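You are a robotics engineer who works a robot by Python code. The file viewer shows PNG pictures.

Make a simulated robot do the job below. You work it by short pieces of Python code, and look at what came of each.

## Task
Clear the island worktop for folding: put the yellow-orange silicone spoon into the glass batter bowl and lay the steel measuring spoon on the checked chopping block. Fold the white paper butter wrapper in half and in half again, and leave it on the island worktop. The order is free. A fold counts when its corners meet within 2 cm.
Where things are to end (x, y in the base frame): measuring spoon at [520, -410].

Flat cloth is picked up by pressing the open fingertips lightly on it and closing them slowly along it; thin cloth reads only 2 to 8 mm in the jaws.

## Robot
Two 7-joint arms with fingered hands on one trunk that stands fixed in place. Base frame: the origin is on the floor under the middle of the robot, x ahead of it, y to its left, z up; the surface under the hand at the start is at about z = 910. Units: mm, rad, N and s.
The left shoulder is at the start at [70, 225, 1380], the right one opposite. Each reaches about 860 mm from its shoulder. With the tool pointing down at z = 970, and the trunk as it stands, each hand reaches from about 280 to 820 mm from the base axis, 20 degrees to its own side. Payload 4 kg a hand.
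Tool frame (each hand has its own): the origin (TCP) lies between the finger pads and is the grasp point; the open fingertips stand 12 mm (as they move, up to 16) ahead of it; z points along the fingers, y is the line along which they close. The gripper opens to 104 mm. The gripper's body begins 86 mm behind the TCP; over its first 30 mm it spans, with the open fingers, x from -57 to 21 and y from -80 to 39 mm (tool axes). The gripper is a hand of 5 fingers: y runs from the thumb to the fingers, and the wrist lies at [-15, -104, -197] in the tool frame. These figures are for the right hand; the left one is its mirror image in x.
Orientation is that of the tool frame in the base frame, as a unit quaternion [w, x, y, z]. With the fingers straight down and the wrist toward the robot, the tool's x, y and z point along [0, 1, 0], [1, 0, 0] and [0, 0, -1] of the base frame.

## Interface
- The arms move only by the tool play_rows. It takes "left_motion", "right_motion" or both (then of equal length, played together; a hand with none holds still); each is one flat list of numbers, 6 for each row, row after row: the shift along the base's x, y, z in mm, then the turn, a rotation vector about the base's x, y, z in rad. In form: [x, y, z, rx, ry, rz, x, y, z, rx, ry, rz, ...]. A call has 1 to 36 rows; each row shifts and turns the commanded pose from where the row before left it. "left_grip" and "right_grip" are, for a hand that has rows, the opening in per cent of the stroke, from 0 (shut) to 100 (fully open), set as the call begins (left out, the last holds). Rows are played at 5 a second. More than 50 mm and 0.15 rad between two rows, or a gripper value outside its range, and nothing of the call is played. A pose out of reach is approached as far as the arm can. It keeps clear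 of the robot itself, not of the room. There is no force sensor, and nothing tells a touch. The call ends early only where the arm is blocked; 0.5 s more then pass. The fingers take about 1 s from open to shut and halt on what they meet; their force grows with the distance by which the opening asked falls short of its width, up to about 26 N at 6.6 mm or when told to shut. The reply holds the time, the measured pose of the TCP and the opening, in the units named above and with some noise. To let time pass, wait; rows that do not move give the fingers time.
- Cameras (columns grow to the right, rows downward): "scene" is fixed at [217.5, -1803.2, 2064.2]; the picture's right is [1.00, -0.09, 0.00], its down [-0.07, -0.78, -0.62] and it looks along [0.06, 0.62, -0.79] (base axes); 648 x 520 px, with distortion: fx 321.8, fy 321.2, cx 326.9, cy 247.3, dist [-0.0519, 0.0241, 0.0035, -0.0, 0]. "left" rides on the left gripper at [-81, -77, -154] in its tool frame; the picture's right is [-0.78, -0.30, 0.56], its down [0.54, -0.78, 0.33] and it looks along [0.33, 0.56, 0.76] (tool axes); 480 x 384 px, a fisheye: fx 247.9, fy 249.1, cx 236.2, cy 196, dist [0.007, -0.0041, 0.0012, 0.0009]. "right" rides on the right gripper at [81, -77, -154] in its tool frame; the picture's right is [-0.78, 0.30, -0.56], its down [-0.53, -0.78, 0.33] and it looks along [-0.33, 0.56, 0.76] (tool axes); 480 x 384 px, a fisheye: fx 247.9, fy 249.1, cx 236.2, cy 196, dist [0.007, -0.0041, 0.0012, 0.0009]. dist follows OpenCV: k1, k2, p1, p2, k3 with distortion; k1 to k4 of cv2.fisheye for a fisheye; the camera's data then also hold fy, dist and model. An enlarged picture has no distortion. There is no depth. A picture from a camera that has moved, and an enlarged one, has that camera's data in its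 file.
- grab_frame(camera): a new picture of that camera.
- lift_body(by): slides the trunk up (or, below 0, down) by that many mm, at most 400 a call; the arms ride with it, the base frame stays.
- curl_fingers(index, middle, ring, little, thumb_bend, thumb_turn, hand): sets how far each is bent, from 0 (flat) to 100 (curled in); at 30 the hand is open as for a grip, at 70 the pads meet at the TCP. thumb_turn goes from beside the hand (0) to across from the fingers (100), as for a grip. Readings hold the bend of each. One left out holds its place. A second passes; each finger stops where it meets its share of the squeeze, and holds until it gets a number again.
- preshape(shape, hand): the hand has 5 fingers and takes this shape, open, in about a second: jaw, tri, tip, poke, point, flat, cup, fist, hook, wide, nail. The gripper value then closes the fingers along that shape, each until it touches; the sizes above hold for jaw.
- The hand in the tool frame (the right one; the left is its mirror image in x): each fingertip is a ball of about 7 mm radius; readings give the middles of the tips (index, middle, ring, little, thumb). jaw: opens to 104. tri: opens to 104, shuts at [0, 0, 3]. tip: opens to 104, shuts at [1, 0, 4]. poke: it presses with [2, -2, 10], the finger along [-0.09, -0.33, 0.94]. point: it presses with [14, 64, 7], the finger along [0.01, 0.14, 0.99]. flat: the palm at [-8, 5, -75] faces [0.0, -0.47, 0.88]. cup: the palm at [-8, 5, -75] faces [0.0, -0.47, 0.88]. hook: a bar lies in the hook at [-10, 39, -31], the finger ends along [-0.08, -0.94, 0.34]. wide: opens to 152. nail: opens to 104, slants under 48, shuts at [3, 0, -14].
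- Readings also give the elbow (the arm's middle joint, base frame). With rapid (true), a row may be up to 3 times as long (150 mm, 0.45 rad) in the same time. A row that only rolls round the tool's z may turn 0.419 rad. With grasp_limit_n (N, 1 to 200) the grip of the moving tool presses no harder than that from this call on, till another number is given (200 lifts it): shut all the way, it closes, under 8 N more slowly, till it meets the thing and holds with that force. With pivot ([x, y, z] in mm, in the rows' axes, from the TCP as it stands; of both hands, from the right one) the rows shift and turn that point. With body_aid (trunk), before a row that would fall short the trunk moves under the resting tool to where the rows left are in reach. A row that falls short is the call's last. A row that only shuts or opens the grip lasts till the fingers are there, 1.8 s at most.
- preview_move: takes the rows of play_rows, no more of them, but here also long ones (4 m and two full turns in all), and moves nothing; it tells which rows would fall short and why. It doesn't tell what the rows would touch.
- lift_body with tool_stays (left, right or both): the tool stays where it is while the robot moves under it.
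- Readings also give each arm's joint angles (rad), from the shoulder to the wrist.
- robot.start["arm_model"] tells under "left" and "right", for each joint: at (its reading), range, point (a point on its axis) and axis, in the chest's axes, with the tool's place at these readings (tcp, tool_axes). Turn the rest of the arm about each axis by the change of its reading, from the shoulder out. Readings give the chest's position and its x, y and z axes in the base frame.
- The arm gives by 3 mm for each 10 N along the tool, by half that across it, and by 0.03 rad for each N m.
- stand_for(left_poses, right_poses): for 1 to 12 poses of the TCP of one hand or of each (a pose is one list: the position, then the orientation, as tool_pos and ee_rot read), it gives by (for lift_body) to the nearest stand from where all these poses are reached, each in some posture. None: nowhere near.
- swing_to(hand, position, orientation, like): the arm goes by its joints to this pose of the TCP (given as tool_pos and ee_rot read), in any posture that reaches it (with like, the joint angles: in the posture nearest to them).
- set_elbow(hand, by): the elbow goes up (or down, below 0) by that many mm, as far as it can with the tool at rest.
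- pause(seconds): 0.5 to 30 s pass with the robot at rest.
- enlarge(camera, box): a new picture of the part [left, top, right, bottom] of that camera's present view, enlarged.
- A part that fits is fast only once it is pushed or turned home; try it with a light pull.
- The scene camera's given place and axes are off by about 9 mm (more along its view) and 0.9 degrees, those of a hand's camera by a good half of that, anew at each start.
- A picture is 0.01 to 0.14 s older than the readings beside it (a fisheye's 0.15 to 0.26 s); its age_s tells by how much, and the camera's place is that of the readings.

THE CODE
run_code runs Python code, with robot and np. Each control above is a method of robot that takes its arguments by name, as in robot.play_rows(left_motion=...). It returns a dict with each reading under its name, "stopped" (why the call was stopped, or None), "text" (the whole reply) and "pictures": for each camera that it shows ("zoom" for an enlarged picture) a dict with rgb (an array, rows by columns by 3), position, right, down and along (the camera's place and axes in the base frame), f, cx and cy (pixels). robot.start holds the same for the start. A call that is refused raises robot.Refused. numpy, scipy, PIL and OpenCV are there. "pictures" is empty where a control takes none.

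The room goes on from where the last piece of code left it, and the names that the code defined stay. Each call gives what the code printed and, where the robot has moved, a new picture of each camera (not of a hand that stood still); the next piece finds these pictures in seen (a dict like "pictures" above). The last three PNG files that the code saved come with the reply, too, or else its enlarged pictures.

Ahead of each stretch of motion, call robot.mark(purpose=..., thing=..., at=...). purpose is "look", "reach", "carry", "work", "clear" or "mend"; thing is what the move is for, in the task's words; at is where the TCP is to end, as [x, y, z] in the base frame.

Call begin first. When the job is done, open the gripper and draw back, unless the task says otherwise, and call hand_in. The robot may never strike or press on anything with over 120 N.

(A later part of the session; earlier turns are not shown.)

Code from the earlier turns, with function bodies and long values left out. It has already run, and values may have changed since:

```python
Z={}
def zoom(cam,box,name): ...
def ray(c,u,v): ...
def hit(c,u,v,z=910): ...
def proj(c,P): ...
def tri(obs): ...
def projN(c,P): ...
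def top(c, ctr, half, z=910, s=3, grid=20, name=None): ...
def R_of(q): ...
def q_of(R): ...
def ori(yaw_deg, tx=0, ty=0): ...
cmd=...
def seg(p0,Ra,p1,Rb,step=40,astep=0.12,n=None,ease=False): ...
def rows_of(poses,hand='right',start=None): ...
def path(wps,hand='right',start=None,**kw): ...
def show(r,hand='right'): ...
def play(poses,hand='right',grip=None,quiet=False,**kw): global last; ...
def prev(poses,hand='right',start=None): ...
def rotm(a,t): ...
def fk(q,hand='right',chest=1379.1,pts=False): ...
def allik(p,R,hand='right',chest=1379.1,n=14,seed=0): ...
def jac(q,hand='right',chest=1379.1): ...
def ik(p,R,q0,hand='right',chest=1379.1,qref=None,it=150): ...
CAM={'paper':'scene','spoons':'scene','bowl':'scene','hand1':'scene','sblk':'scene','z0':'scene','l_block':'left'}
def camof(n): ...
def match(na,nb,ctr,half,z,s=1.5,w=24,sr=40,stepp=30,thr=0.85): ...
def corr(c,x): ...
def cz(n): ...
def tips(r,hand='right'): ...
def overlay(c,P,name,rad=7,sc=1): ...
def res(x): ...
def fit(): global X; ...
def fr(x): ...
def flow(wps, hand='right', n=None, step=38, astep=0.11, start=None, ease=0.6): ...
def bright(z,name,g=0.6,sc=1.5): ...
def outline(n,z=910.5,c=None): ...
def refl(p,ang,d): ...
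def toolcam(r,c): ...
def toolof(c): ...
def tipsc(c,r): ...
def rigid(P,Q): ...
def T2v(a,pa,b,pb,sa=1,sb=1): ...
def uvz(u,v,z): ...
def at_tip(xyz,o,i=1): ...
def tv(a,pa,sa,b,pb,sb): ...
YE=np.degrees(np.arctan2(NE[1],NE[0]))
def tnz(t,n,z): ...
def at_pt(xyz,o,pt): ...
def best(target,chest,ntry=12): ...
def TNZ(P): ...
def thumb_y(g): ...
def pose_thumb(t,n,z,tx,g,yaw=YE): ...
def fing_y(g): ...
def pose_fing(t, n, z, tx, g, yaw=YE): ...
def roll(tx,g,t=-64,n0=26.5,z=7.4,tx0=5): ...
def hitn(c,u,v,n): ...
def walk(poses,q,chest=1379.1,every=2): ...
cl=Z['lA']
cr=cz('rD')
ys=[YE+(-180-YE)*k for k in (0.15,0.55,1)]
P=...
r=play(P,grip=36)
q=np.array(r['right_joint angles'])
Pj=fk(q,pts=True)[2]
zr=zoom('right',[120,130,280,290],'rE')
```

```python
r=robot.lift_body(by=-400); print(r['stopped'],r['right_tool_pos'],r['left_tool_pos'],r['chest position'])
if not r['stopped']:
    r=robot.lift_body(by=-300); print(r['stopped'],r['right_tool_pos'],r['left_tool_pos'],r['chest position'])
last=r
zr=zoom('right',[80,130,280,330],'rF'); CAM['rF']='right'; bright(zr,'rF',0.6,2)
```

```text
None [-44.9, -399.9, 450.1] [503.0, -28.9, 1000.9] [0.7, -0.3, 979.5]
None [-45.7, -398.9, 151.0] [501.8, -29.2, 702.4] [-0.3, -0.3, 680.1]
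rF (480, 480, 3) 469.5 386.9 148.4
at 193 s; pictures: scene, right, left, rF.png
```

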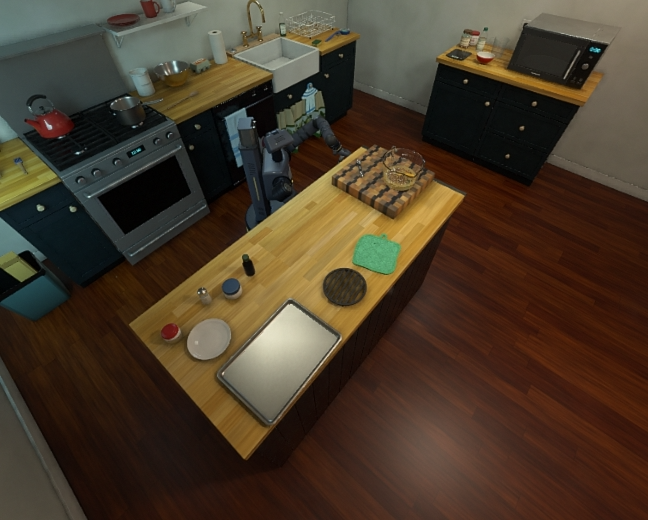

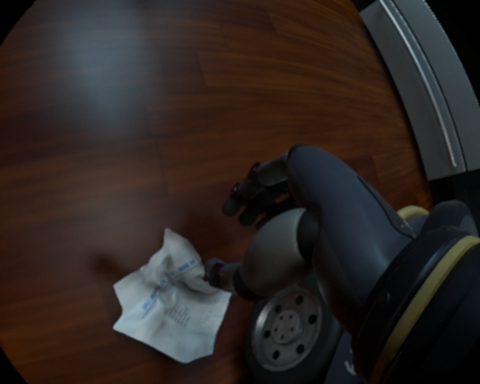

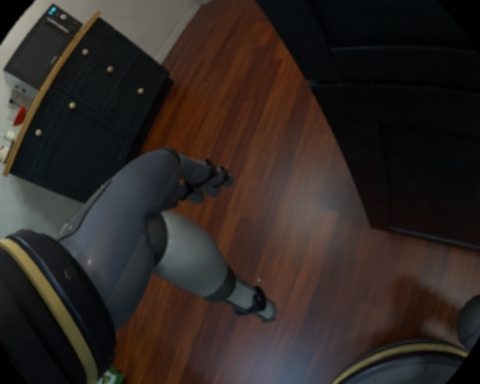

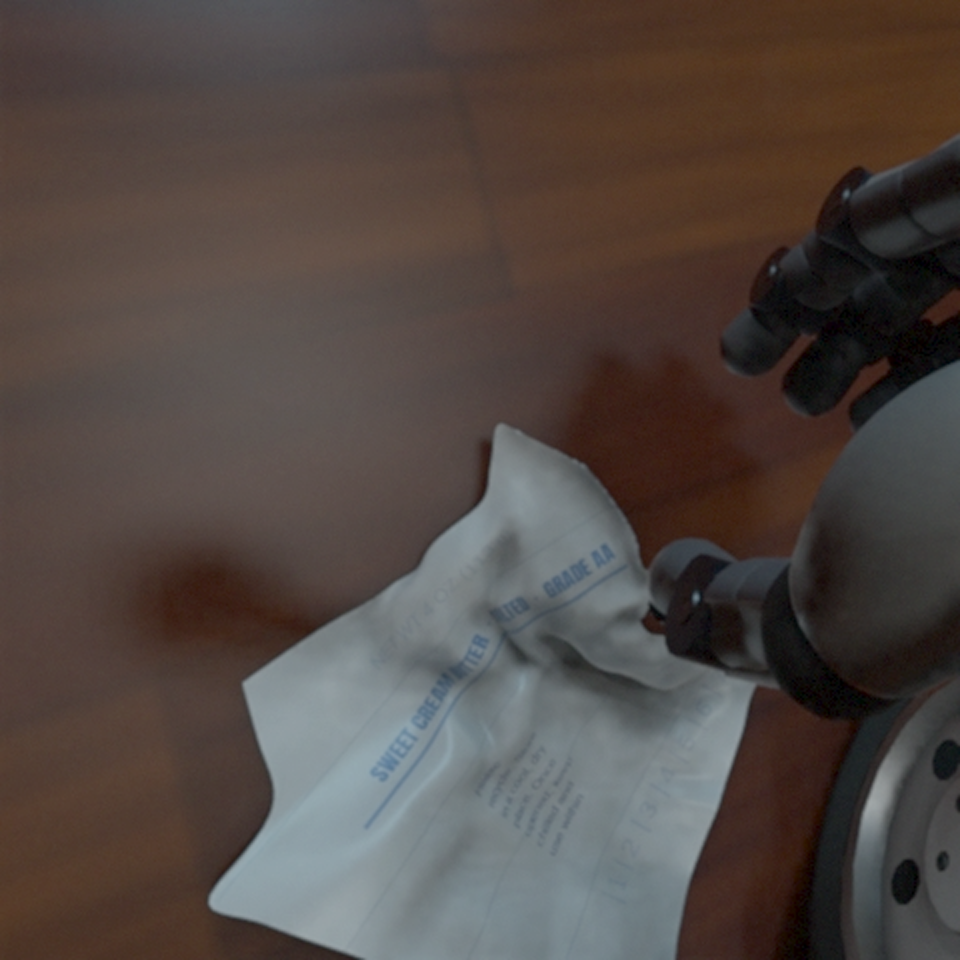

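```python
cmd['right']=[np.array([-45,-400,150.]),ori(-180,12)]
cf=cz('rF'); print(np.round(cf['position']),np.round(cr['position']),np.round(cl['position']))
pts={'L':((494,84),(703,160),(209,905)),'N':((542,115),(807,256),(243,683)),'A':((609,206),(794,553),(502,424)),'B':((588,213),(690,606),(585,465)),'lineend':((549,205),(580,596),(627,565)),'dot2':(None,(637,498),(535,600)),'linestart':((497,120),(629,272),(366,828))}
for nm,(a,b,c_) in pts.items():
    P1,e1=tri([(cr,b[0]/2,b[1]/2),(cf,c_[0]/2,c_[1]/2)])
    s=f'{nm} R-R {P1.round()} {np.round(e1,1)}'
    if a: 
        P2,e2=tri([(cl,a[0]/2,a[1]/2),(cf,c_[0]/2,c_[1]/2)]); s+=f'  L-R {P2.round()} {np.round(e2,1)}'
    print(s,' floor',hit(cf,c_[0]/2,c_[1]/2,2).round())
```

```text
[  -2. -472.  322.] [ 156. -519. 1128.] [ 426. -110. 1555.]
L R-R [  94. -421.   15.] [1.9 1.9]  L-R [  97. -427.   14.] [4.3 4.3]  floor [  98. -421.    2.]
N R-R [  47. -443.    3.] [1.8 1.8]  L-R [  50. -448.    0.] [4.3 4.3]  floor [  47. -445.    2.]
A R-R [ -51. -419.   -4.] [0.2 0.2]  L-R [ -41. -427.   37.] [4.2 4.2]  floor [ -51. -419.    2.]
B R-R [ -52. -389.    6.] [0.2 0.2]  L-R [ -41. -401.   47.] [4.2 4.2]  floor [ -52. -388.    2.]
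lineend R-R [ -29. -364.   21.] [1.1 1.1]  L-R [ -25. -373.   44.] [1.2 1.2]  floor [ -30. -358.    2.]
dot2 R-R [  -8. -383.   13.] [1.4 1.4]  floor [  -7. -381.    2.]
linestart R-R [  66. -395.   13.] [1.7 1.7]  L-R [  64. -399.   25.] [0.1 0.1]  floor [  69. -393.    2.]
at 193 s; pictures: none, as the robot has not moved
```

```python
oF=ori(-180,25)
r=play(flow([(np.array([-64,-388,88.]),oF)],step=22))
print(tips(r).round(1))
zr=zoom('right',[90,160,270,340],'rG'); CAM['rG']='right'; bright(zr,'rG',0.55,2)
```

```text
t 194.3 stopped None pos [ -64.2 -386.9   87.4] err [-0.2  1.1 -0.6] rot err(deg) [-0.19 -0.16  0.12] w 37.8
 bend [56.0, 56.0, 55.0, 55.0, 55.0, 100.0] joints [0.447, -0.11, 2.567, 1.855, -0.269, -1.248, 0.614] elbow [195.6, -197.6, 377.3] chest [-0.2, -0.4, 679.8]
 tips [[-84.7, -393.3, 72.9], [-85.5, -375.6, 73.5], [-86.4, -359.0, 75.7], [-95.0, -345.4, 85.6], [-39.5, -386.2, 95.5]]
[[ -84.7 -393.3   72.9]
 [ -85.5 -375.6   73.5]
 [ -86.4 -359.    75.7]
 [ -95.  -345.4   85.6]
 [ -39.5 -386.2   95.5]]
rG (480, 480, 3) 519.3 399.5 86.7
at 194 s; pictures: scene, right, rG.png
```

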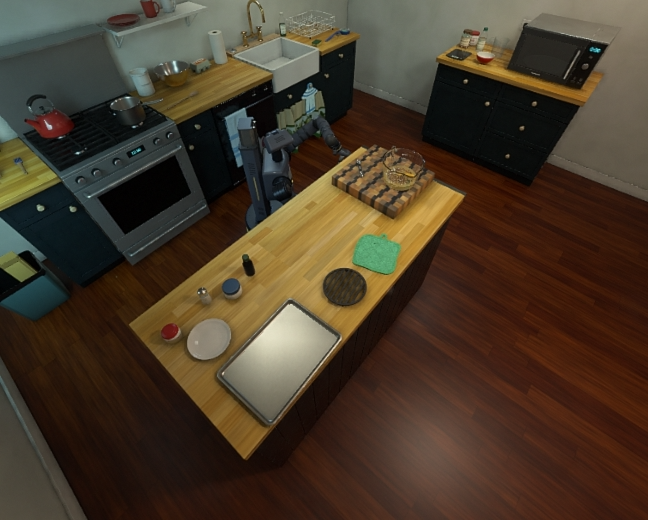

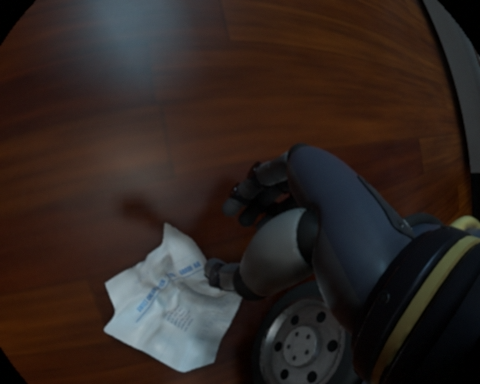

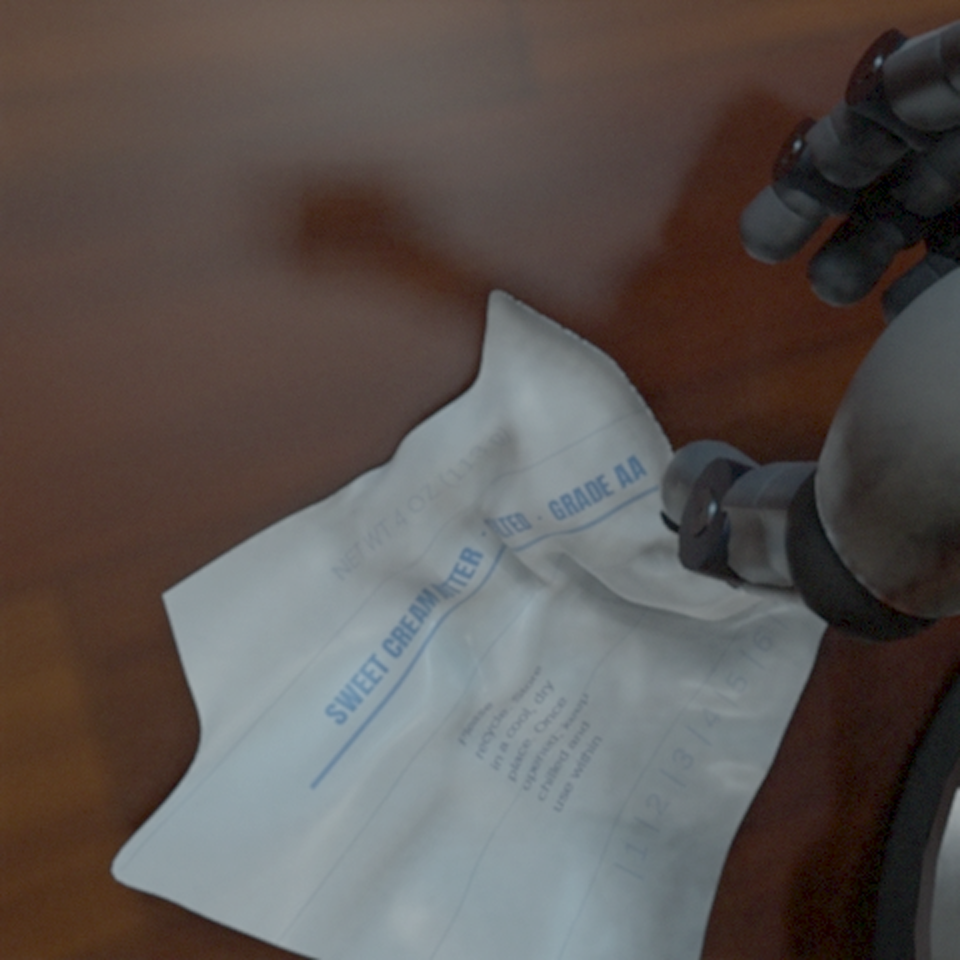

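```python
cg=cz('rG'); print(np.round(cg['position']))
pts={'L':((703,160),(209,905),(112,870)),'N':((807,256),(243,683),(162,596)),'A':((794,553),(502,424),(497,290)),'B':((690,606),(585,465),(612,358)),'AA end':((603,588),(610,548),(640,462)),'dot2':((637,498),(535,600),(539,519)),'linestart':((629,272),(366,828),(311,787)),'V2end':((751,503),(486,497),(478,378)),'thin end':((644,613),(612,505),(645,410))}
for nm,(b,c_,d) in pts.items():
    P1,e1=tri([(cg,d[0]/2,d[1]/2),(cf,c_[0]/2,c_[1]/2)])
    P2,e2=tri([(cr,b[0]/2,b[1]/2),(cg,d[0]/2,d[1]/2)])
    print(nm,P1.round(),np.round(e1,1),P2.round(),np.round(e2,1))
```

```text
[ -62. -461.  264.]
L [  95. -423.   12.] [0.6 0.6] [  94. -422.   14.] [2.4 2.4]
N [  47. -445.    0.] [0.6 0.6] [  47. -444.    2.] [2.4 2.4]
A [ -47. -424.   23.] [0.6 0.6] [ -47. -422.   15.] [1.4 1.4]
B [ -48. -396.   32.] [0.1 0.1] [ -48. -392.   22.] [1.2 1.2]
AA end [ -30. -374.   26.] [0.4 0.4] [ -30. -371.   20.] [1.8 1.8]
dot2 [  -6. -385.   17.] [0.4 0.4] [  -7. -384.   18.] [1.8 1.8]
linestart [  67. -397.   13.] [0.6 0.6] [  66. -395.   14.] [2.2 2.2]
V2end [ -27. -414.   11.] [0.7 0.7] [ -27. -412.    5.] [1.5 1.5]
thin end [ -41. -382.   31.] [0.3 0.3] [ -42. -381.   30.] [1.3 1.3]
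at 194 s; pictures: none, as the robot has not moved
```

```python
oF=ori(-180,34); pF=np.array([-36,-396,25.5])
P=flow([(pF-oF.apply([0,0,34]),oF),(pF,oF)],step=17)
rr=prev(P)
if 'every row' in rr['text']:
    r=play(P,grip=28,grasp_limit_n=4)
    print(tips(r).round(1))
    zr=zoom('right',[110,160,290,340],'rH'); CAM['rH']='right'; bright(zr,'rH',0.55,1.6)
```

```text
every row is in reach
right fingertips at the last pose, as now bent (base frame): [[-55.0, -402.0, 8.0], [-55.0, -385.0, 9.0], [-57.0, -368.0, 10.0], [-66.0, -354.0, 19.0], [-13.0, -396.0, 37.0]]
t 195.8 stopped None pos [ -37.  -395.8   25.8] err [-1.   0.2  0.3] rot err(deg) [-0.02  0.13  0.08] w 27.1
 bend [58.0, 58.0, 58.0, 58.0, 60.0, 100.0] joints [0.36, -0.08, 2.552, 1.585, -0.173, -1.199, 0.637] elbow [171.9, -208.8, 369.3] chest [-0.2, -0.3, 680.4]
 tips [[-52.8, -401.9, 9.8], [-52.9, -385.9, 10.0], [-55.7, -367.5, 12.8], [-64.7, -352.2, 21.6], [-15.9, -396.0, 35.6]]
[[ -52.8 -401.9    9.8]
 [ -52.9 -385.9   10. ]
 [ -55.7 -367.5   12.8]
 [ -64.7 -352.2   21.6]
 [ -15.9 -396.    35.6]]
rH (480, 480, 3) 541.2 345.2 86.8
at 196 s; pictures: scene, right, rH.png
```

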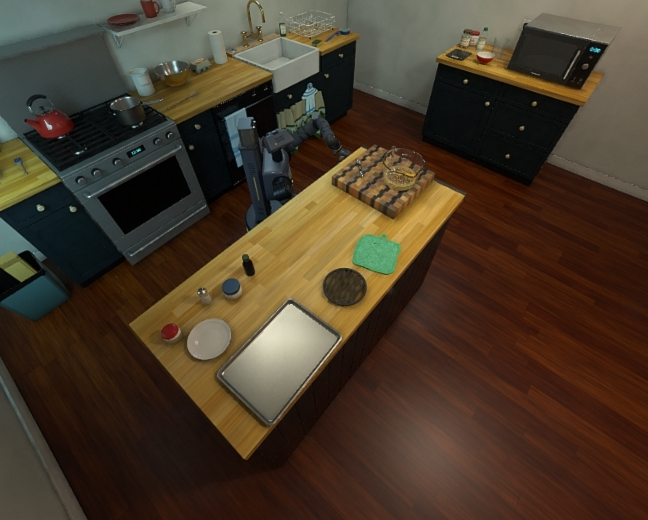

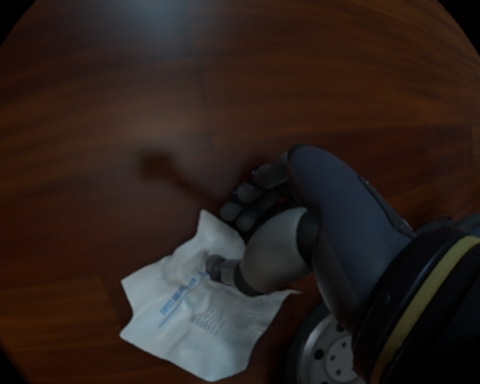

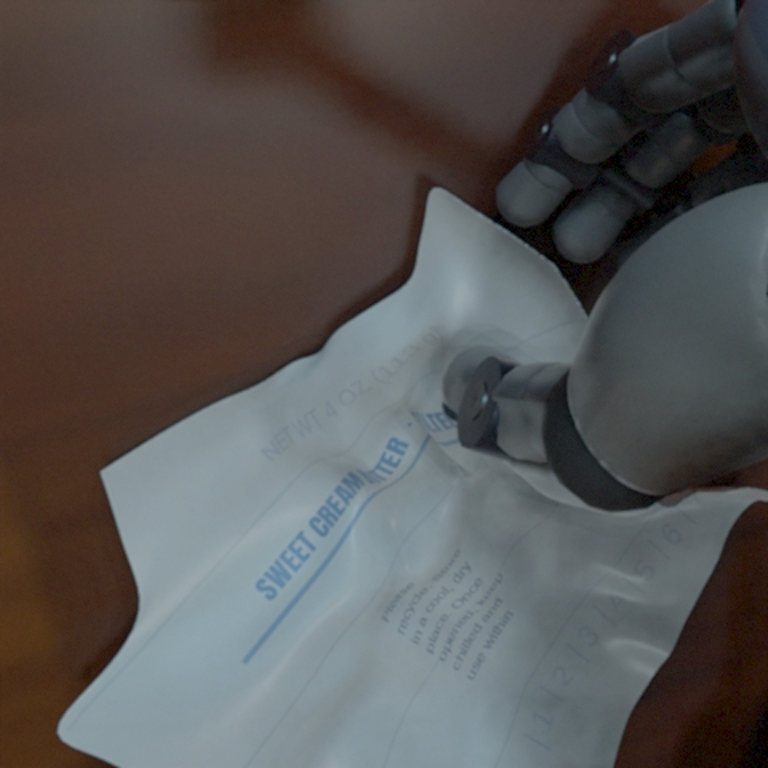

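```python
ch=cz('rH'); print(np.round(ch['position']))
for nm,(c_,d,h) in {'A':((502,424),(497,290),(437,187)),'B':((585,465),(612,358),(556,265)),'N':((243,683),(162,596),(100,470)),'V2end':((486,497),(478,378),(410,276))}.items():
    P1,e1=tri([(ch,h[0]/1.6,h[1]/1.6),(cf,c_[0]/2,c_[1]/2)]); P2,e2=tri([(ch,h[0]/1.6,h[1]/1.6),(cg,d[0]/2,d[1]/2)])
    print(nm,P1.round(),np.round(e1,1),P2.round(),np.round(e2,1))
print([(proj(ch,p)*1.6).round() for p in tips(last)])
```

```text
[ -61. -470.  201.]
A [ -46. -425.   29.] [0.7 0.7] [ -47. -426.   32.] [1. 1.]
B [ -46. -398.   39.] [0.3 0.3] [ -47. -397.   38.] [0.9 0.9]
N [  47. -446.    7.] [0.5 0.5] [  40. -447.   18.] [0.5 0.5]
V2end [ -26. -416.   20.] [0.9 0.9] [ -28. -418.   27.] [1.2 1.2]
[array([522., 197.]), array([575., 231.]), array([643., 262.]), array([725., 273.]), array([477., 388.])]
at 196 s; pictures: none, as the robot has not moved
```

```python
pF2=pF+[2.5,0,0.5]
r=play([(pF2,oF)]*4,grip=0,grasp_limit_n=4,quiet=True)
r=play(flow([(pF2+[-6,-6,50],ori(-180,30)),(np.array([-48,-410,150.]),ori(-180,20))],step=25))
zr=zoom('right',[60,124,320,384],'rH'); CAM['rH']='right'; bright(zr,'rH',0.55,1.8)
```

```text
t 199.2 stopped None pos [ -48.2 -410.3  147.7] err [-0.2 -0.3 -2.3] rot err(deg) [ 0.11 -0.28 -0.15] w 0.0
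 bend [71.0, 71.0, 72.0, 72.0, 70.0, 100.0] joints [0.597, -0.028, 2.522, 2.059, -0.473, -1.297, 0.581] elbow [239.4, -226.6, 397.2] chest [-0.2, -0.4, 680.5]
 tips [[-47.7, -416.1, 143.3], [-48.3, -398.7, 143.6], [-47.7, -384.1, 147.1], [-54.3, -367.9, 157.9], [-38.9, -408.6, 146.5]]
rH (480, 480, 3) 302.6 346.1 110.6
at 200 s; pictures: scene, right, rH.png
```

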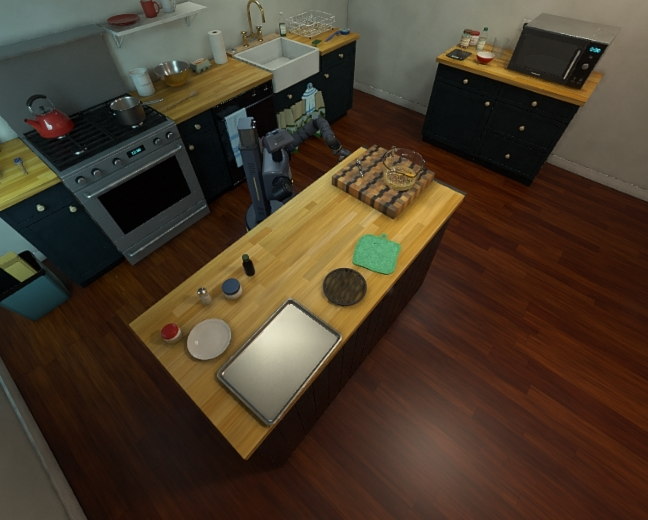

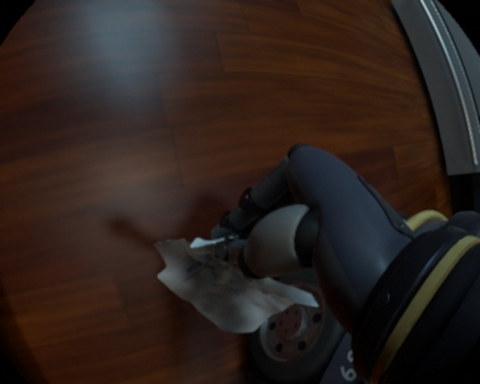

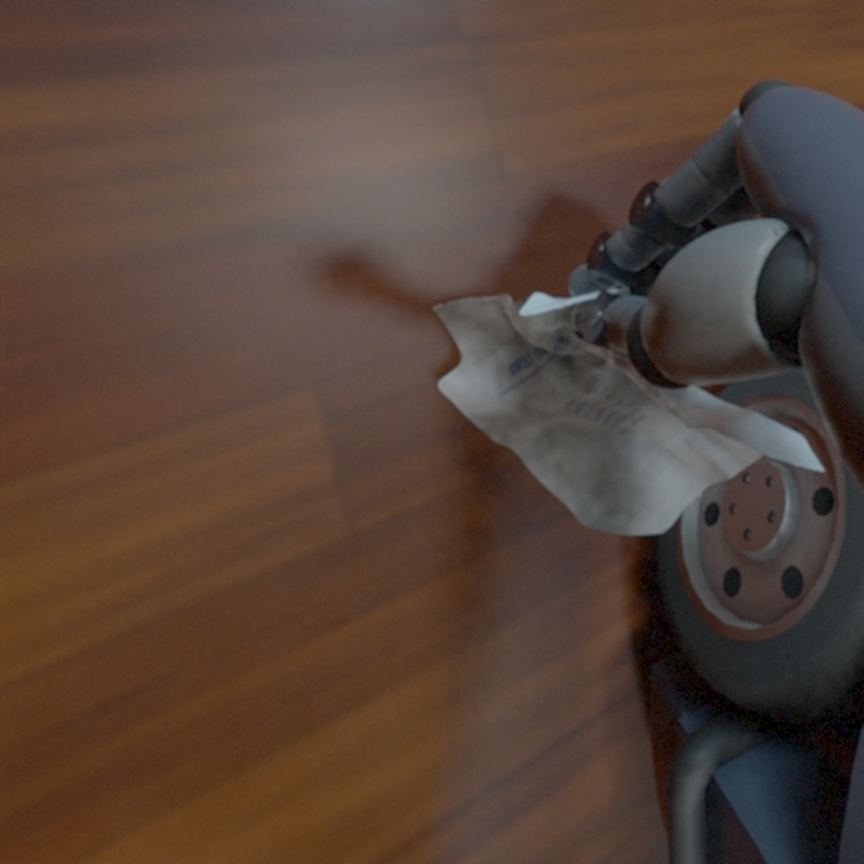

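```python
robot.mark(purpose='mend',thing='butter wrapper',at=[-48,-410,850])
r=robot.lift_body(by=400); print(r['stopped'],r['right_tool_pos'],r['chest position'])
if not r['stopped']:
    r=robot.lift_body(by=300); print(r['stopped'],r['right_tool_pos'],r['chest position'],r['right_joint angles'])
last=r; cmd['right']=[np.array([-48,-410,850.]),ori(-180,20)]
zr=zoom('right',[130,170,330,370],'rH'); bright(zr,'rH',0.55,1.8)
zs=zoom('scene',[235,170,295,218],'sB'); bright(zs,'sB',0.6,1.4)
```

```text
None [-47.1, -410.5, 547.9] [0.9, -0.4, 1076.3]
None [-47.5, -410.6, 848.7] [0.1, -0.7, 1377.9] [0.597, -0.026, 2.52, 2.063, -0.475, -1.302, 0.578]
rH (480, 480, 3) 462.0 256.9 55.9
sB (520, 648, 3) 3425.4 987.1 833.1
at 209 s; pictures: scene, right, left, rH.png, sB.png
```

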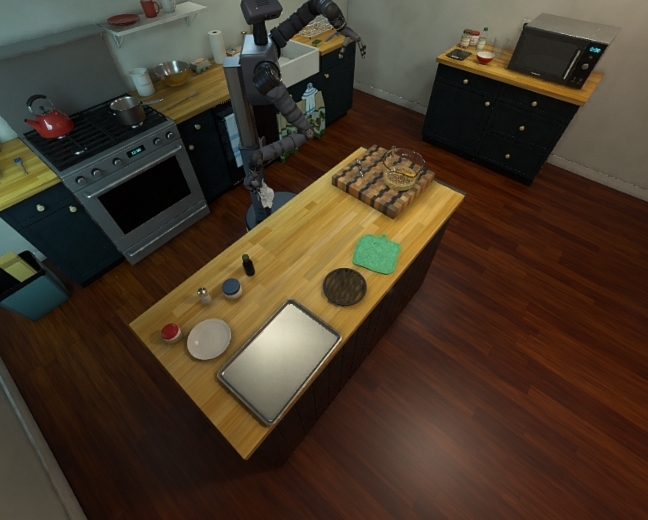

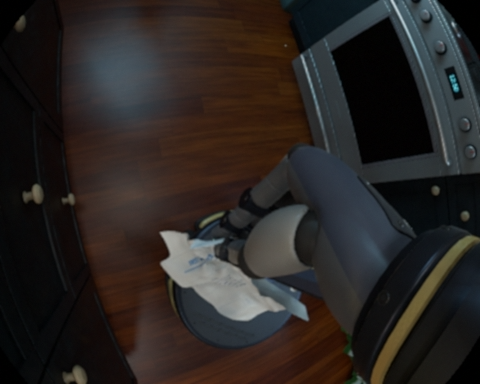

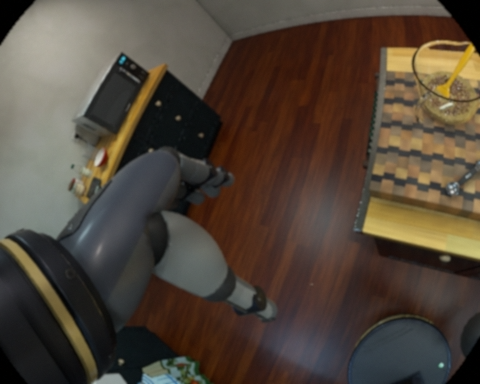

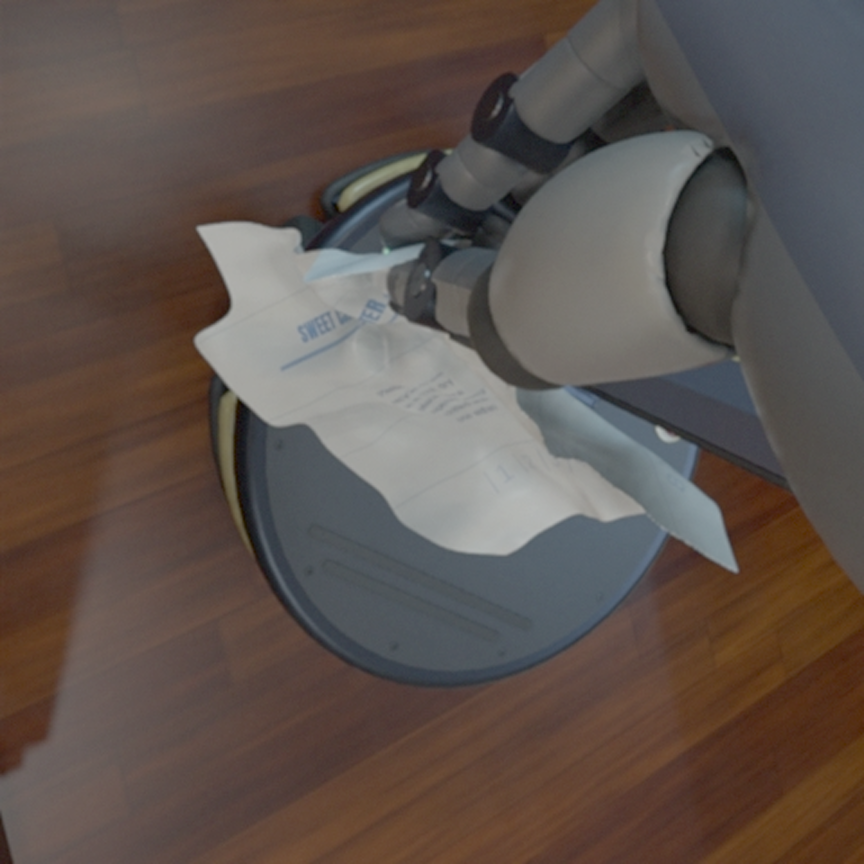

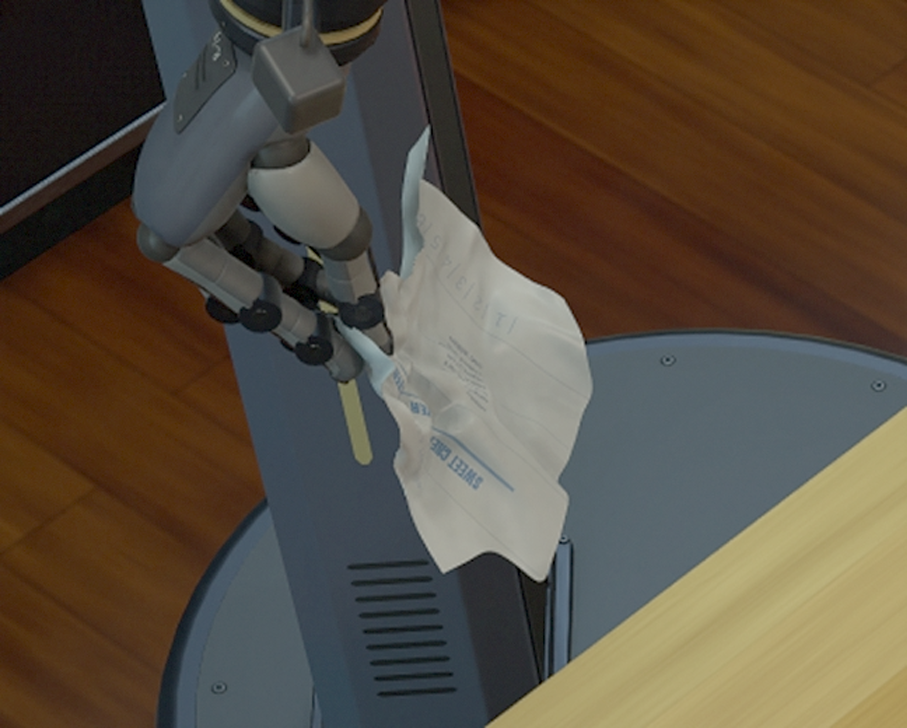

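```python
pT=np.array(last['right_tool_pos']); RT=R_of(last['right_ee_rot'])
SH={}
for nm,a,b in [('N',(443,573),(196,227)),('L',(542,582),(194,340)),('J',(566,301),(505,555)),('F',(430,125),(738,572)),('I',(497,258),(585,516)),('linestart',(514,491),(281,368)),('1',(497,316),(503,474)),('K',(592,385),(400,520))]:
    P,e=tv('sB',a,1.4,'rH',b,1.8); SH[nm]=RT.inv().apply(P-pT); print(nm,P.round(),SH[nm].round(),round(e,1))
A_=np.array([SH[k] for k in ('N','L','J','I','linestart','1','K')]); c0=A_.mean(0); n_=np.linalg.svd(A_-c0)[2][2]; print(c0.round(),n_.round(2), 'v dir',(SH['J']-SH['L'])/np.linalg.norm(SH['J']-SH['L']))
```

```text
N [ -25. -445.  762.] [34.  9. 90.] 1.0
L [   8. -421.  730.] [ 10. -11. 130.] 1.1
J [  21. -300.  768.] [-111.  -36.   99.] 1.2
F [ -17. -316.  873.] [-95. -37. -12.] 0.6
I [  -4. -291.  786.] [-120.  -18.   74.] 1.8
linestart [   1. -398.  758.] [-12. -14. 101.] 0.9
1 [  -4. -325.  784.] [-86. -18.  76.] 1.1
K [  29. -331.  750.] [-80. -37. 119.] 0.6
[-52. -18.  98.] [-0.23  0.88  0.42] v dir [-0.95 -0.19 -0.25]
at 209 s; pictures: none, as the robot has not moved
```

```python
yL=-120; fw=np.array([np.cos(np.radians(yL)),np.sin(np.radians(yL)),0])
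pL=np.array([238,-738,909.5+46])
W=[(np.array([-15,-470,990.]),ori(-172,15)),(np.array([55,-570,1075.]),ori(-155,5)),(np.array([160,-715,1070.]),ori(-132,-25)),(pL+fw*44+[0,0,58],ori(yL,-56))]
P5=flow(W); P6=flow([(pL+fw*36+[0,0,38],ori(yL,-58)),(pL,ori(yL,-56))],start=P5[-1],step=13)
print(len(P5),len(P6)); rr=prev(P5+P6)
for p,R in (P5+P6)[::2]:
    S=np.array([TNZ(p+R.apply(v)) for v in SH.values()]); k=S[:,2].argmin()
    print(p.round(),'lowest',S[k].round(),'nmax',S[:,1].max().round(),'nmin',S[:,1].min().round())
q=walk(P5+P6,np.array(last['right_joint angles']),every=4)
```

```text
24 8
every row is in reach
right fingertips at the last pose, as now bent (base frame): [[241.0, -745.0, 953.0], [226.0, -737.0, 954.0], [214.0, -726.0, 954.0], [206.0, -710.0, 963.0], [237.0, -736.0, 946.0]]
[ -47. -414.  865.] lowest [ -18. -184. -163.] nmax -184.0 nmin -286.0
[ -40. -427.  906.] lowest [ -23. -174. -124.] nmax -174.0 nmin -278.0
[ -28. -449.  955.] lowest [ -30. -153.  -76.] nmax -153.0 nmin -260.0
[  -8. -481. 1004.] lowest [ -41. -123.  -29.] nmax -119.0 nmin -234.0
[  26. -530. 1057.] lowest [-57. -72.  21.] nmax -62.0 nmin -189.0
[  65. -585. 1075.] lowest [-78. -13.  36.] nmax 3.0 nmin -137.0
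[ 105. -641. 1074.] lowest [-112.   50.   34.] nmax 71.0 nmin -77.0
[ 141. -691. 1072.] lowest [-143.  111.   35.] nmax 134.0 nmin -19.0
[ 168. -725. 1068.] lowest [-147.   66.   36.] nmax 182.0 nmin 25.0
[ 189. -749. 1054.] lowest [-175.  104.   28.] nmax 219.0 nmin 62.0
[ 204. -765. 1035.] lowest [-196.  132.   17.] nmax 245.0 nmin 88.0
[ 213. -774. 1019.] lowest [-210.  151.    9.] nmax 262.0 nmin 105.0
[ 217. -775. 1008.] lowest [-213.  156.    2.] nmax 267.0 nmin 110.0
[ 221. -768.  991.] lowest [-208.  155.  -14.] nmax 265.0 nmin 109.0
[ 228. -755.  972.] lowest [-193.  151.  -33.] nmax 261.0 nmin 105.0
[ 236. -742.  959.] lowest [-177.  146.  -48.] nmax 257.0 nmin 100.0
[ -35. -436.  930.] [ 0.65  0.01  2.35  2.27 -0.62 -1.46  0.5 ] 0.0 elb [ 258. -243. 1108.] wr [   5. -418. 1150.] cam [  -2. -515. 1100.] n [-135, -190, -125]
[   7. -504. 1032.] [ 0.71  0.1   1.94  2.36 -0.96 -1.6   0.4 ] 0.0 elb [ 276. -278. 1126.] wr [  65. -472. 1246.] cam [  71. -570. 1198.] n [-98, -109, -35]
[  85. -612. 1075.] [ 0.69  0.1   1.55  2.12 -1.17 -1.46  0.52] 0.0 elb [ 279. -279. 1129.] wr [ 173. -537. 1266.] cam [ 198. -635. 1226.] n [-96, 12, 100]
[ 156. -710. 1070.] [ 0.56  0.11  1.34  1.79 -1.29 -1.17  0.78] 0.0 elb [ 247. -280. 1106.] wr [ 264. -572. 1209.] cam [ 305. -669. 1181.] n [-117, 101, 199]
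[ 197. -758. 1045.] [ 0.37  0.13  1.18  1.49 -1.55 -1.01  1.26] 0.0 elb [ 194. -287. 1079.] wr [ 305. -575. 1116.] cam [ 355. -671. 1105.] n [-149, 132, 236]
[ 216. -776. 1014.] [ 0.25  0.21  1.04  1.22 -1.77 -1.05  1.66] 0.0 elb [ 158. -310. 1072.] wr [ 314. -576. 1037.] cam [ 372. -669. 1036.] n [-158, 140, 246]
[ 224. -762.  981.] [ 0.24  0.21  1.    1.1  -1.83 -1.12  1.8 ] 0.0 elb [ 156. -310. 1072.] wr [ 322. -562.  999.] cam [ 380. -654.  999.] n [-160, 135, 241]
[ 238. -738.  955.] [ 0.25  0.17  0.97  1.05 -1.85 -1.17  1.85] 0.0 elb [ 162. -298. 1070.] wr [ 336. -538.  979.] cam [ 394. -631.  978.] n [-164, 128, 234]
at 209 s; pictures: scene
```

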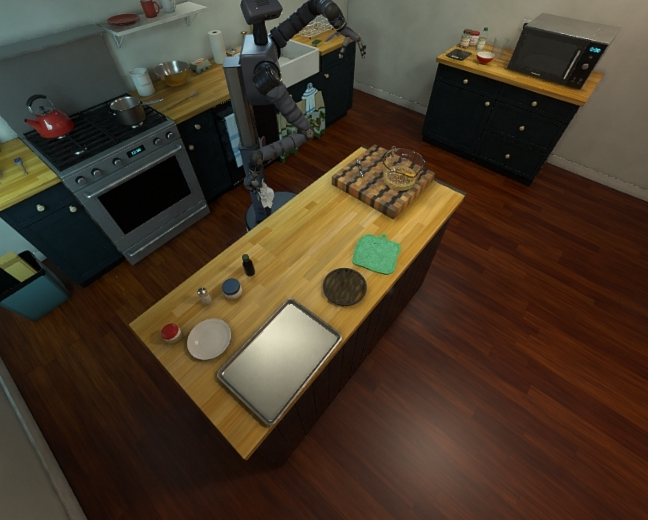

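```python
pL=np.array([228,-746,909.5+46])
W[-1]=(pL+fw*44+[0,0,58],ori(yL,-56))
P5=flow(W)
robot.mark(purpose='carry',thing='butter wrapper',at=pL.round().tolist())
r=play(P5)
zs=zoom('scene',[262,180,342,244],'sB'); bright(zs,'sB',0.8,1.4)
```

```text
t 214.5 stopped None pos [ 206.  -786.1 1011.8] err [ 0.   -1.99 -1.7 ] rot err(deg) [-0.02 -0.12  0.41] w 0.0
 bend [71.0, 71.0, 72.0, 72.0, 70.0, 100.0] joints [0.244, 0.218, 1.08, 1.206, -1.785, -1.012, 1.674] elbow [157.1, -311.6, 1074.7] chest [-0.0, -0.8, 1381.3]
 tips [[210.2, -791.9, 1010.4], [193.9, -783.8, 1010.9], [182.9, -773.6, 1011.1], [173.2, -757.9, 1020.1], [205.7, -783.6, 1002.8]]
sB (520, 648, 3) 2586.1 525.3 545.9
at 215 s; pictures: scene, right, sB.png
```

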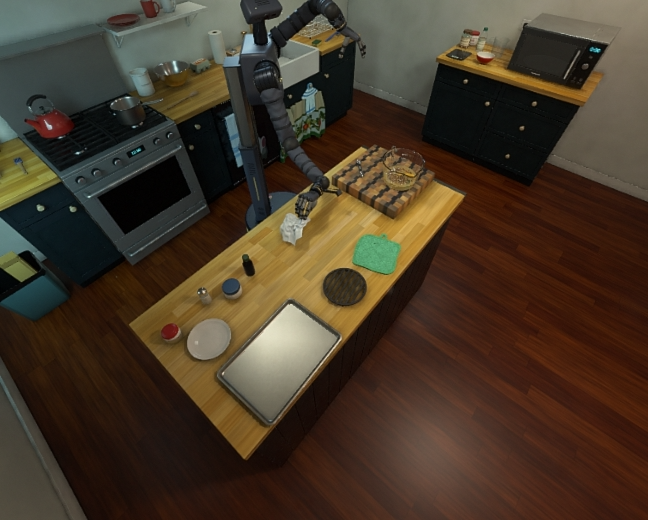

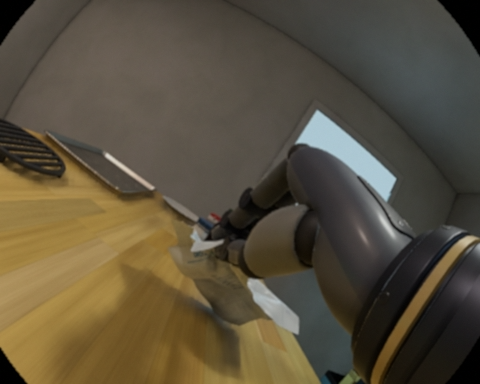

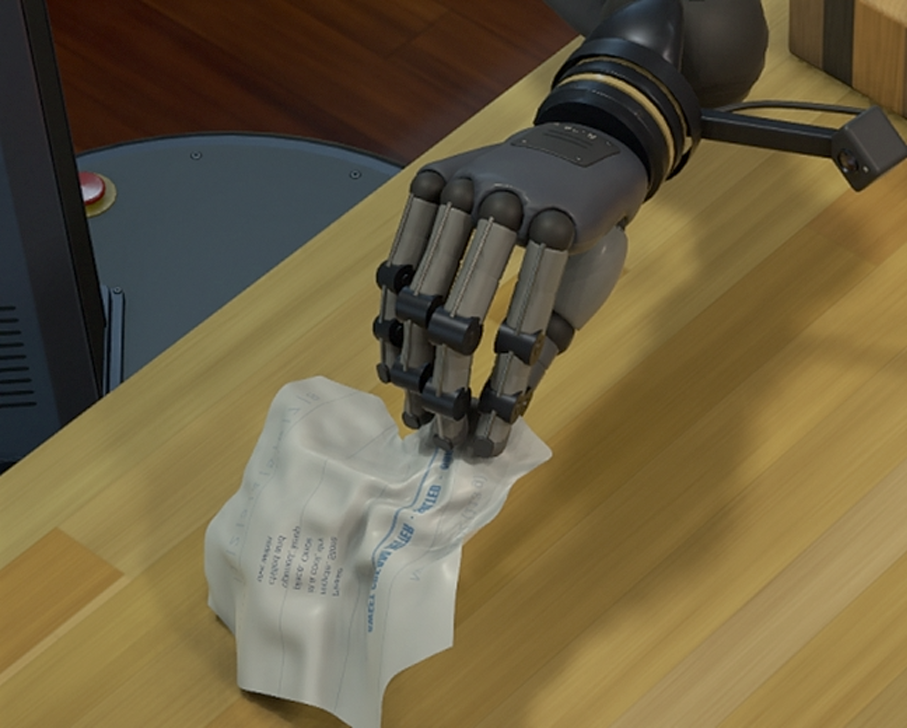

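```python
P6=flow([(pL+fw*35+[0,0,37],ori(yL,-57)),(pL-fw*2,ori(yL,-53))],step=13)
r=play(P6,quiet=True)
th0=tips(r)[4]; print(th0.round(1))
def pth(back,z,tx,g):
    o=ori(yL,tx); p=th0-fw*back; p[2]=909.5+z; return (at_pt(p,o,[0,thumb_y(g),3]),o)
robot.mark(purpose='clear',thing='butter wrapper',at=pth(28,45,-8,50)[0].round().tolist())
R_=[pth(*a) for a in [(3,34,-50,15),(7,32,-44,35),(12,30,-37,50),(17,29,-30,50),(22,29,-22,50),(26,30,-15,50),(29,34,-9,50),(30,44,-5,50)]]
r=play(R_,grip=50,grasp_limit_n=200)
print(tips(r).round(1))
zs=zoom('scene',[270,200,326,245],'sB'); bright(zs,'sB',0.8,1.4)
zr=zoom('right',[110,110,330,330],'rH'); bright(zr,'rH',0.7,1.8)
```

```text
[ 229.2 -742.9  945. ]
t 218.5 stopped None pos [ 228.9 -746.5  957.4] err [ 1.51 -0.52 -2.05] rot err(deg) [-0.11 -0.01 -0.04] w 51.7
 bend [50.0, 50.0, 50.0, 50.0, 51.0, 100.0] joints [0.586, 0.248, 1.442, 1.408, -0.983, -1.103, 0.658] elbow [247.1, -326.4, 1121.1] chest [-0.1, -0.8, 1381.1]
 tips [[218.0, -778.1, 956.5], [202.5, -770.6, 956.2], [189.3, -761.4, 960.4], [174.0, -754.1, 972.7], [246.0, -717.8, 950.9]]
[[ 218.  -778.1  956.5]
 [ 202.5 -770.6  956.2]
 [ 189.3 -761.4  960.4]
 [ 174.  -754.1  972.7]
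 [ 246.  -717.8  950.9]]
sB (520, 648, 3) 3692.4 656.3 546.3
rH (480, 480, 3) 449.2 280.8 180.2
at 218 s; pictures: scene, right, sB.png, rH.png
```

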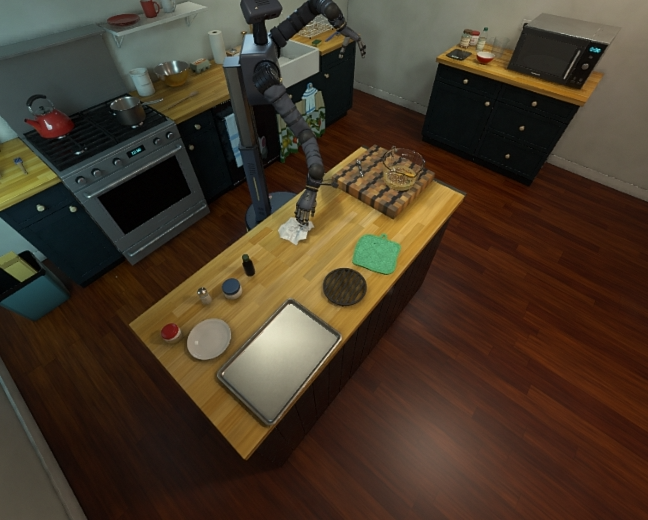

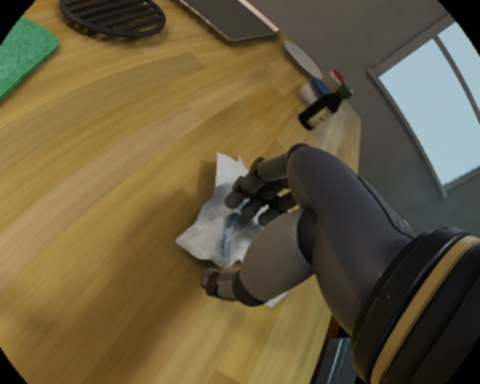

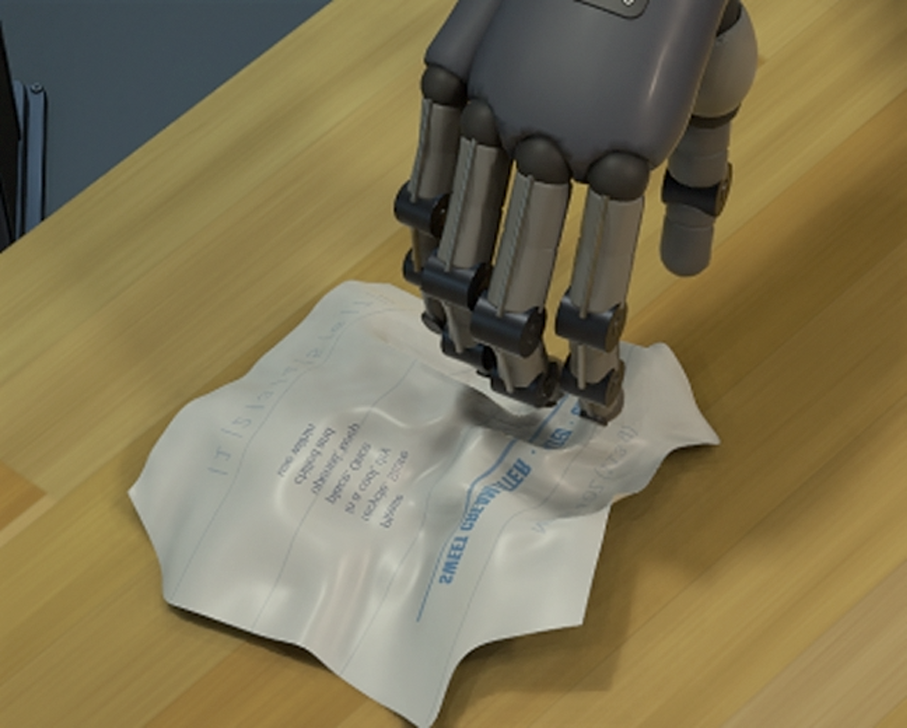

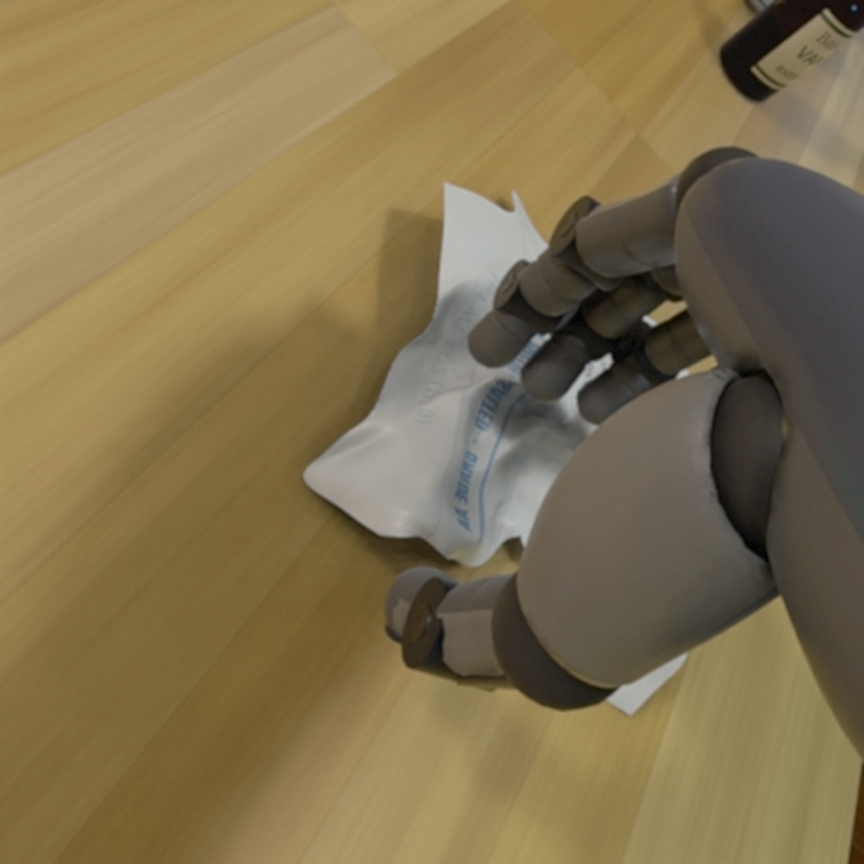

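```python
for nm,a,b in [('N',(582,625),(445,182)),('A',(720,444),(305,478)),('L',(430,730),(515,191)),('B',(662,343),(378,535))]:
    P,e=tv('sB',a,1.4,'rH',b,1.8); print(nm,P.round(),TNZ(P).round(),round(e,1))
c=cz('sB')
for nm,a,zs in [('I',(128,492),(1,5)),('J',(168,603),(2,6)),('bar45',(275,375),(8,16)),('dot1',(531,455),(2,8)),('keep end',(352,425),(10,18)),('Please',(390,525),(8,16))]:
    print(nm,[hit(c,a[0]/1.4,a[1]/1.4,909.5+z).round() for z in zs])
c=cz('rH'); print('F',[hit(c,630/1.8,714/1.8,909.5+z).round() for z in (1,8)])
im=top(cz('sB'),(170,-760),130,z=917,s=3.4,grid=20,name='tp')
```

```text
N [ 205. -844.  933.] [-174.  253.   24.] 0.5
A [ 249. -756.  908.] [-81. 222.  -1.] 0.7
L [ 159. -863.  914.] [-220.  234.    5.] 1.0
B [ 236. -735.  929.] [-75. 198.  19.] 2.8
I [array([  73., -761.,  910.]), array([  74., -765.,  914.])]
J [array([  85., -807.,  912.]), array([  86., -810.,  916.])]
bar45 [array([ 118., -725.,  918.]), array([ 119., -732.,  926.])]
dot1 [array([ 193., -759.,  912.]), array([ 193., -764.,  918.])]
keep end [array([ 141., -749.,  920.]), array([ 141., -756.,  928.])]
Please [array([ 151., -788.,  918.]), array([ 151., -795.,  926.])]
F [array([ 152., -681.,  910.]), array([ 159., -682.,  918.])]
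at 218 s; pictures: tp.png
```

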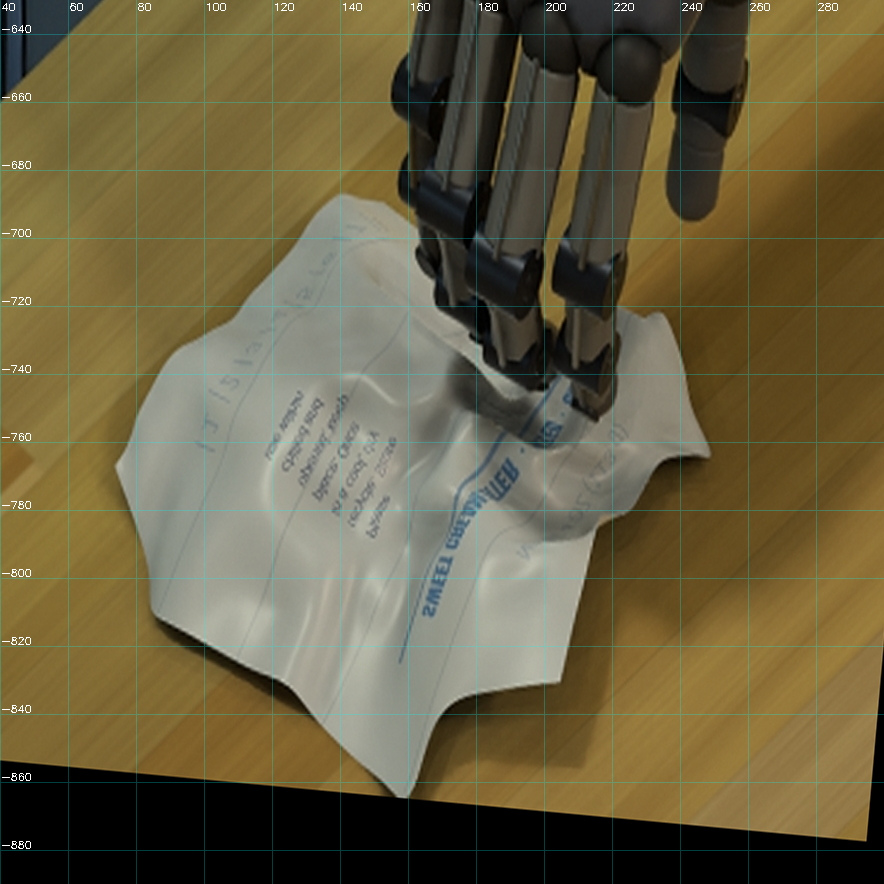

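```python
def pf(xy,z,tx,g,yaw,ty=0):
    o=ori(yaw,tx,ty); return (at_pt([xy[0],xy[1],909.5+z],o,[-2.5,fing_y(g),3.5]),o)
a0=np.array([160,-775.]); a1=tnz(-36,68,0)[:2]; y0,y1=-37,-135
Pa=flow([pf([185,-778],62,3,30,-85),pf(a0,40,9,30,y0-6),pf(a0,16,9,30,y0)],step=25)+[pf(a0,9,9,30,y0),pf(a0,7.2,9,30,y0)]
s=np.arange(1,18)/17; s=0.55*s+0.45*(3*s*s-2*s**3)
Pb=[pf(a0+(a1-a0)*k,7.2,9,30,y0+(y1-y0)*k) for k in s]
print(len(Pa),len(Pb)); rr=prev(Pa+Pb[1::2]+Pb[-1:])
robot.mark(purpose='work',thing='butter wrapper',at=Pb[-1][0].round().tolist())
r=play(Pa,grip=30)
print([TNZ(p).round(1) for p in tips(r)])
r=play(Pb)
print([TNZ(p).round(1) for p in tips(r)])
zs=zoom('scene',[272,189,322,229],'sB'); bright(zs,'sB',0.8,1.5)
zr=zoom('right',[110,110,350,350],'rH'); bright(zr,'rH',0.7,1.8)
```

```text
19 17
every row is in reach
right fingertips at the last pose, as now bent (base frame): [[171.0, -629.0, 914.0], [159.0, -617.0, 914.0], [147.0, -607.0, 917.0], [134.0, -597.0, 929.0], [214.0, -578.0, 925.0]]
t 222.6 stopped None pos [ 144.7 -759.8  924.9] err [0.59 0.1  1.21] rot err(deg) [-0.14 -0.05 -0.22] w 31.2
 bend [58.0, 58.0, 58.0, 58.0, 58.0, 100.0] joints [0.094, 0.565, 1.623, 1.148, 0.283, -1.433, -0.984] elbow [94.2, -417.7, 1112.2] chest [-0.3, 1.1, 1380.5]
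 tips [[165.1, -768.1, 917.9], [155.4, -782.3, 917.5], [146.1, -794.4, 921.2], [140.3, -810.4, 932.7], [125.5, -743.8, 925.0]]
[array([-148.7,  171.4,    8.4]), array([-165.5,  174.6,    8. ]), array([-180.7,  176.6,   11.7]), array([-196. ,  183.9,   23.2]), array([-159.7,  126.2,   15.5])]
t 226.5 stopped None pos [ 190.3 -603.   925.1] err [ 0.81 -1.25  1.41] rot err(deg) [-0.51 -0.18  0.27] w 30.1
 bend [58.0, 58.0, 58.0, 58.0, 58.0, 100.0] joints [0.721, -0.033, 1.698, 1.803, -0.976, -1.218, 0.597] elbow [284.0, -235.0, 1129.7] chest [-0.1, 1.2, 1380.7]
 tips [[179.4, -622.2, 918.2], [166.7, -610.7, 917.6], [155.9, -599.9, 921.2], [140.7, -592.0, 932.5], [208.7, -586.0, 925.1]]
[array([-35.8,  77.8,   8.7]), array([-36.8,  60.7,   8.1]), array([-36.7,  45.4,  11.7]), array([-42. ,  29.1,  23. ]), array([10.5, 72.7, 15.6])]
sB (520, 648, 3) 4141.2 710.1 755.6
rH (480, 480, 3) 391.1 254.9 162.3
at 226 s; pictures: scene, right, sB.png, rH.png
```

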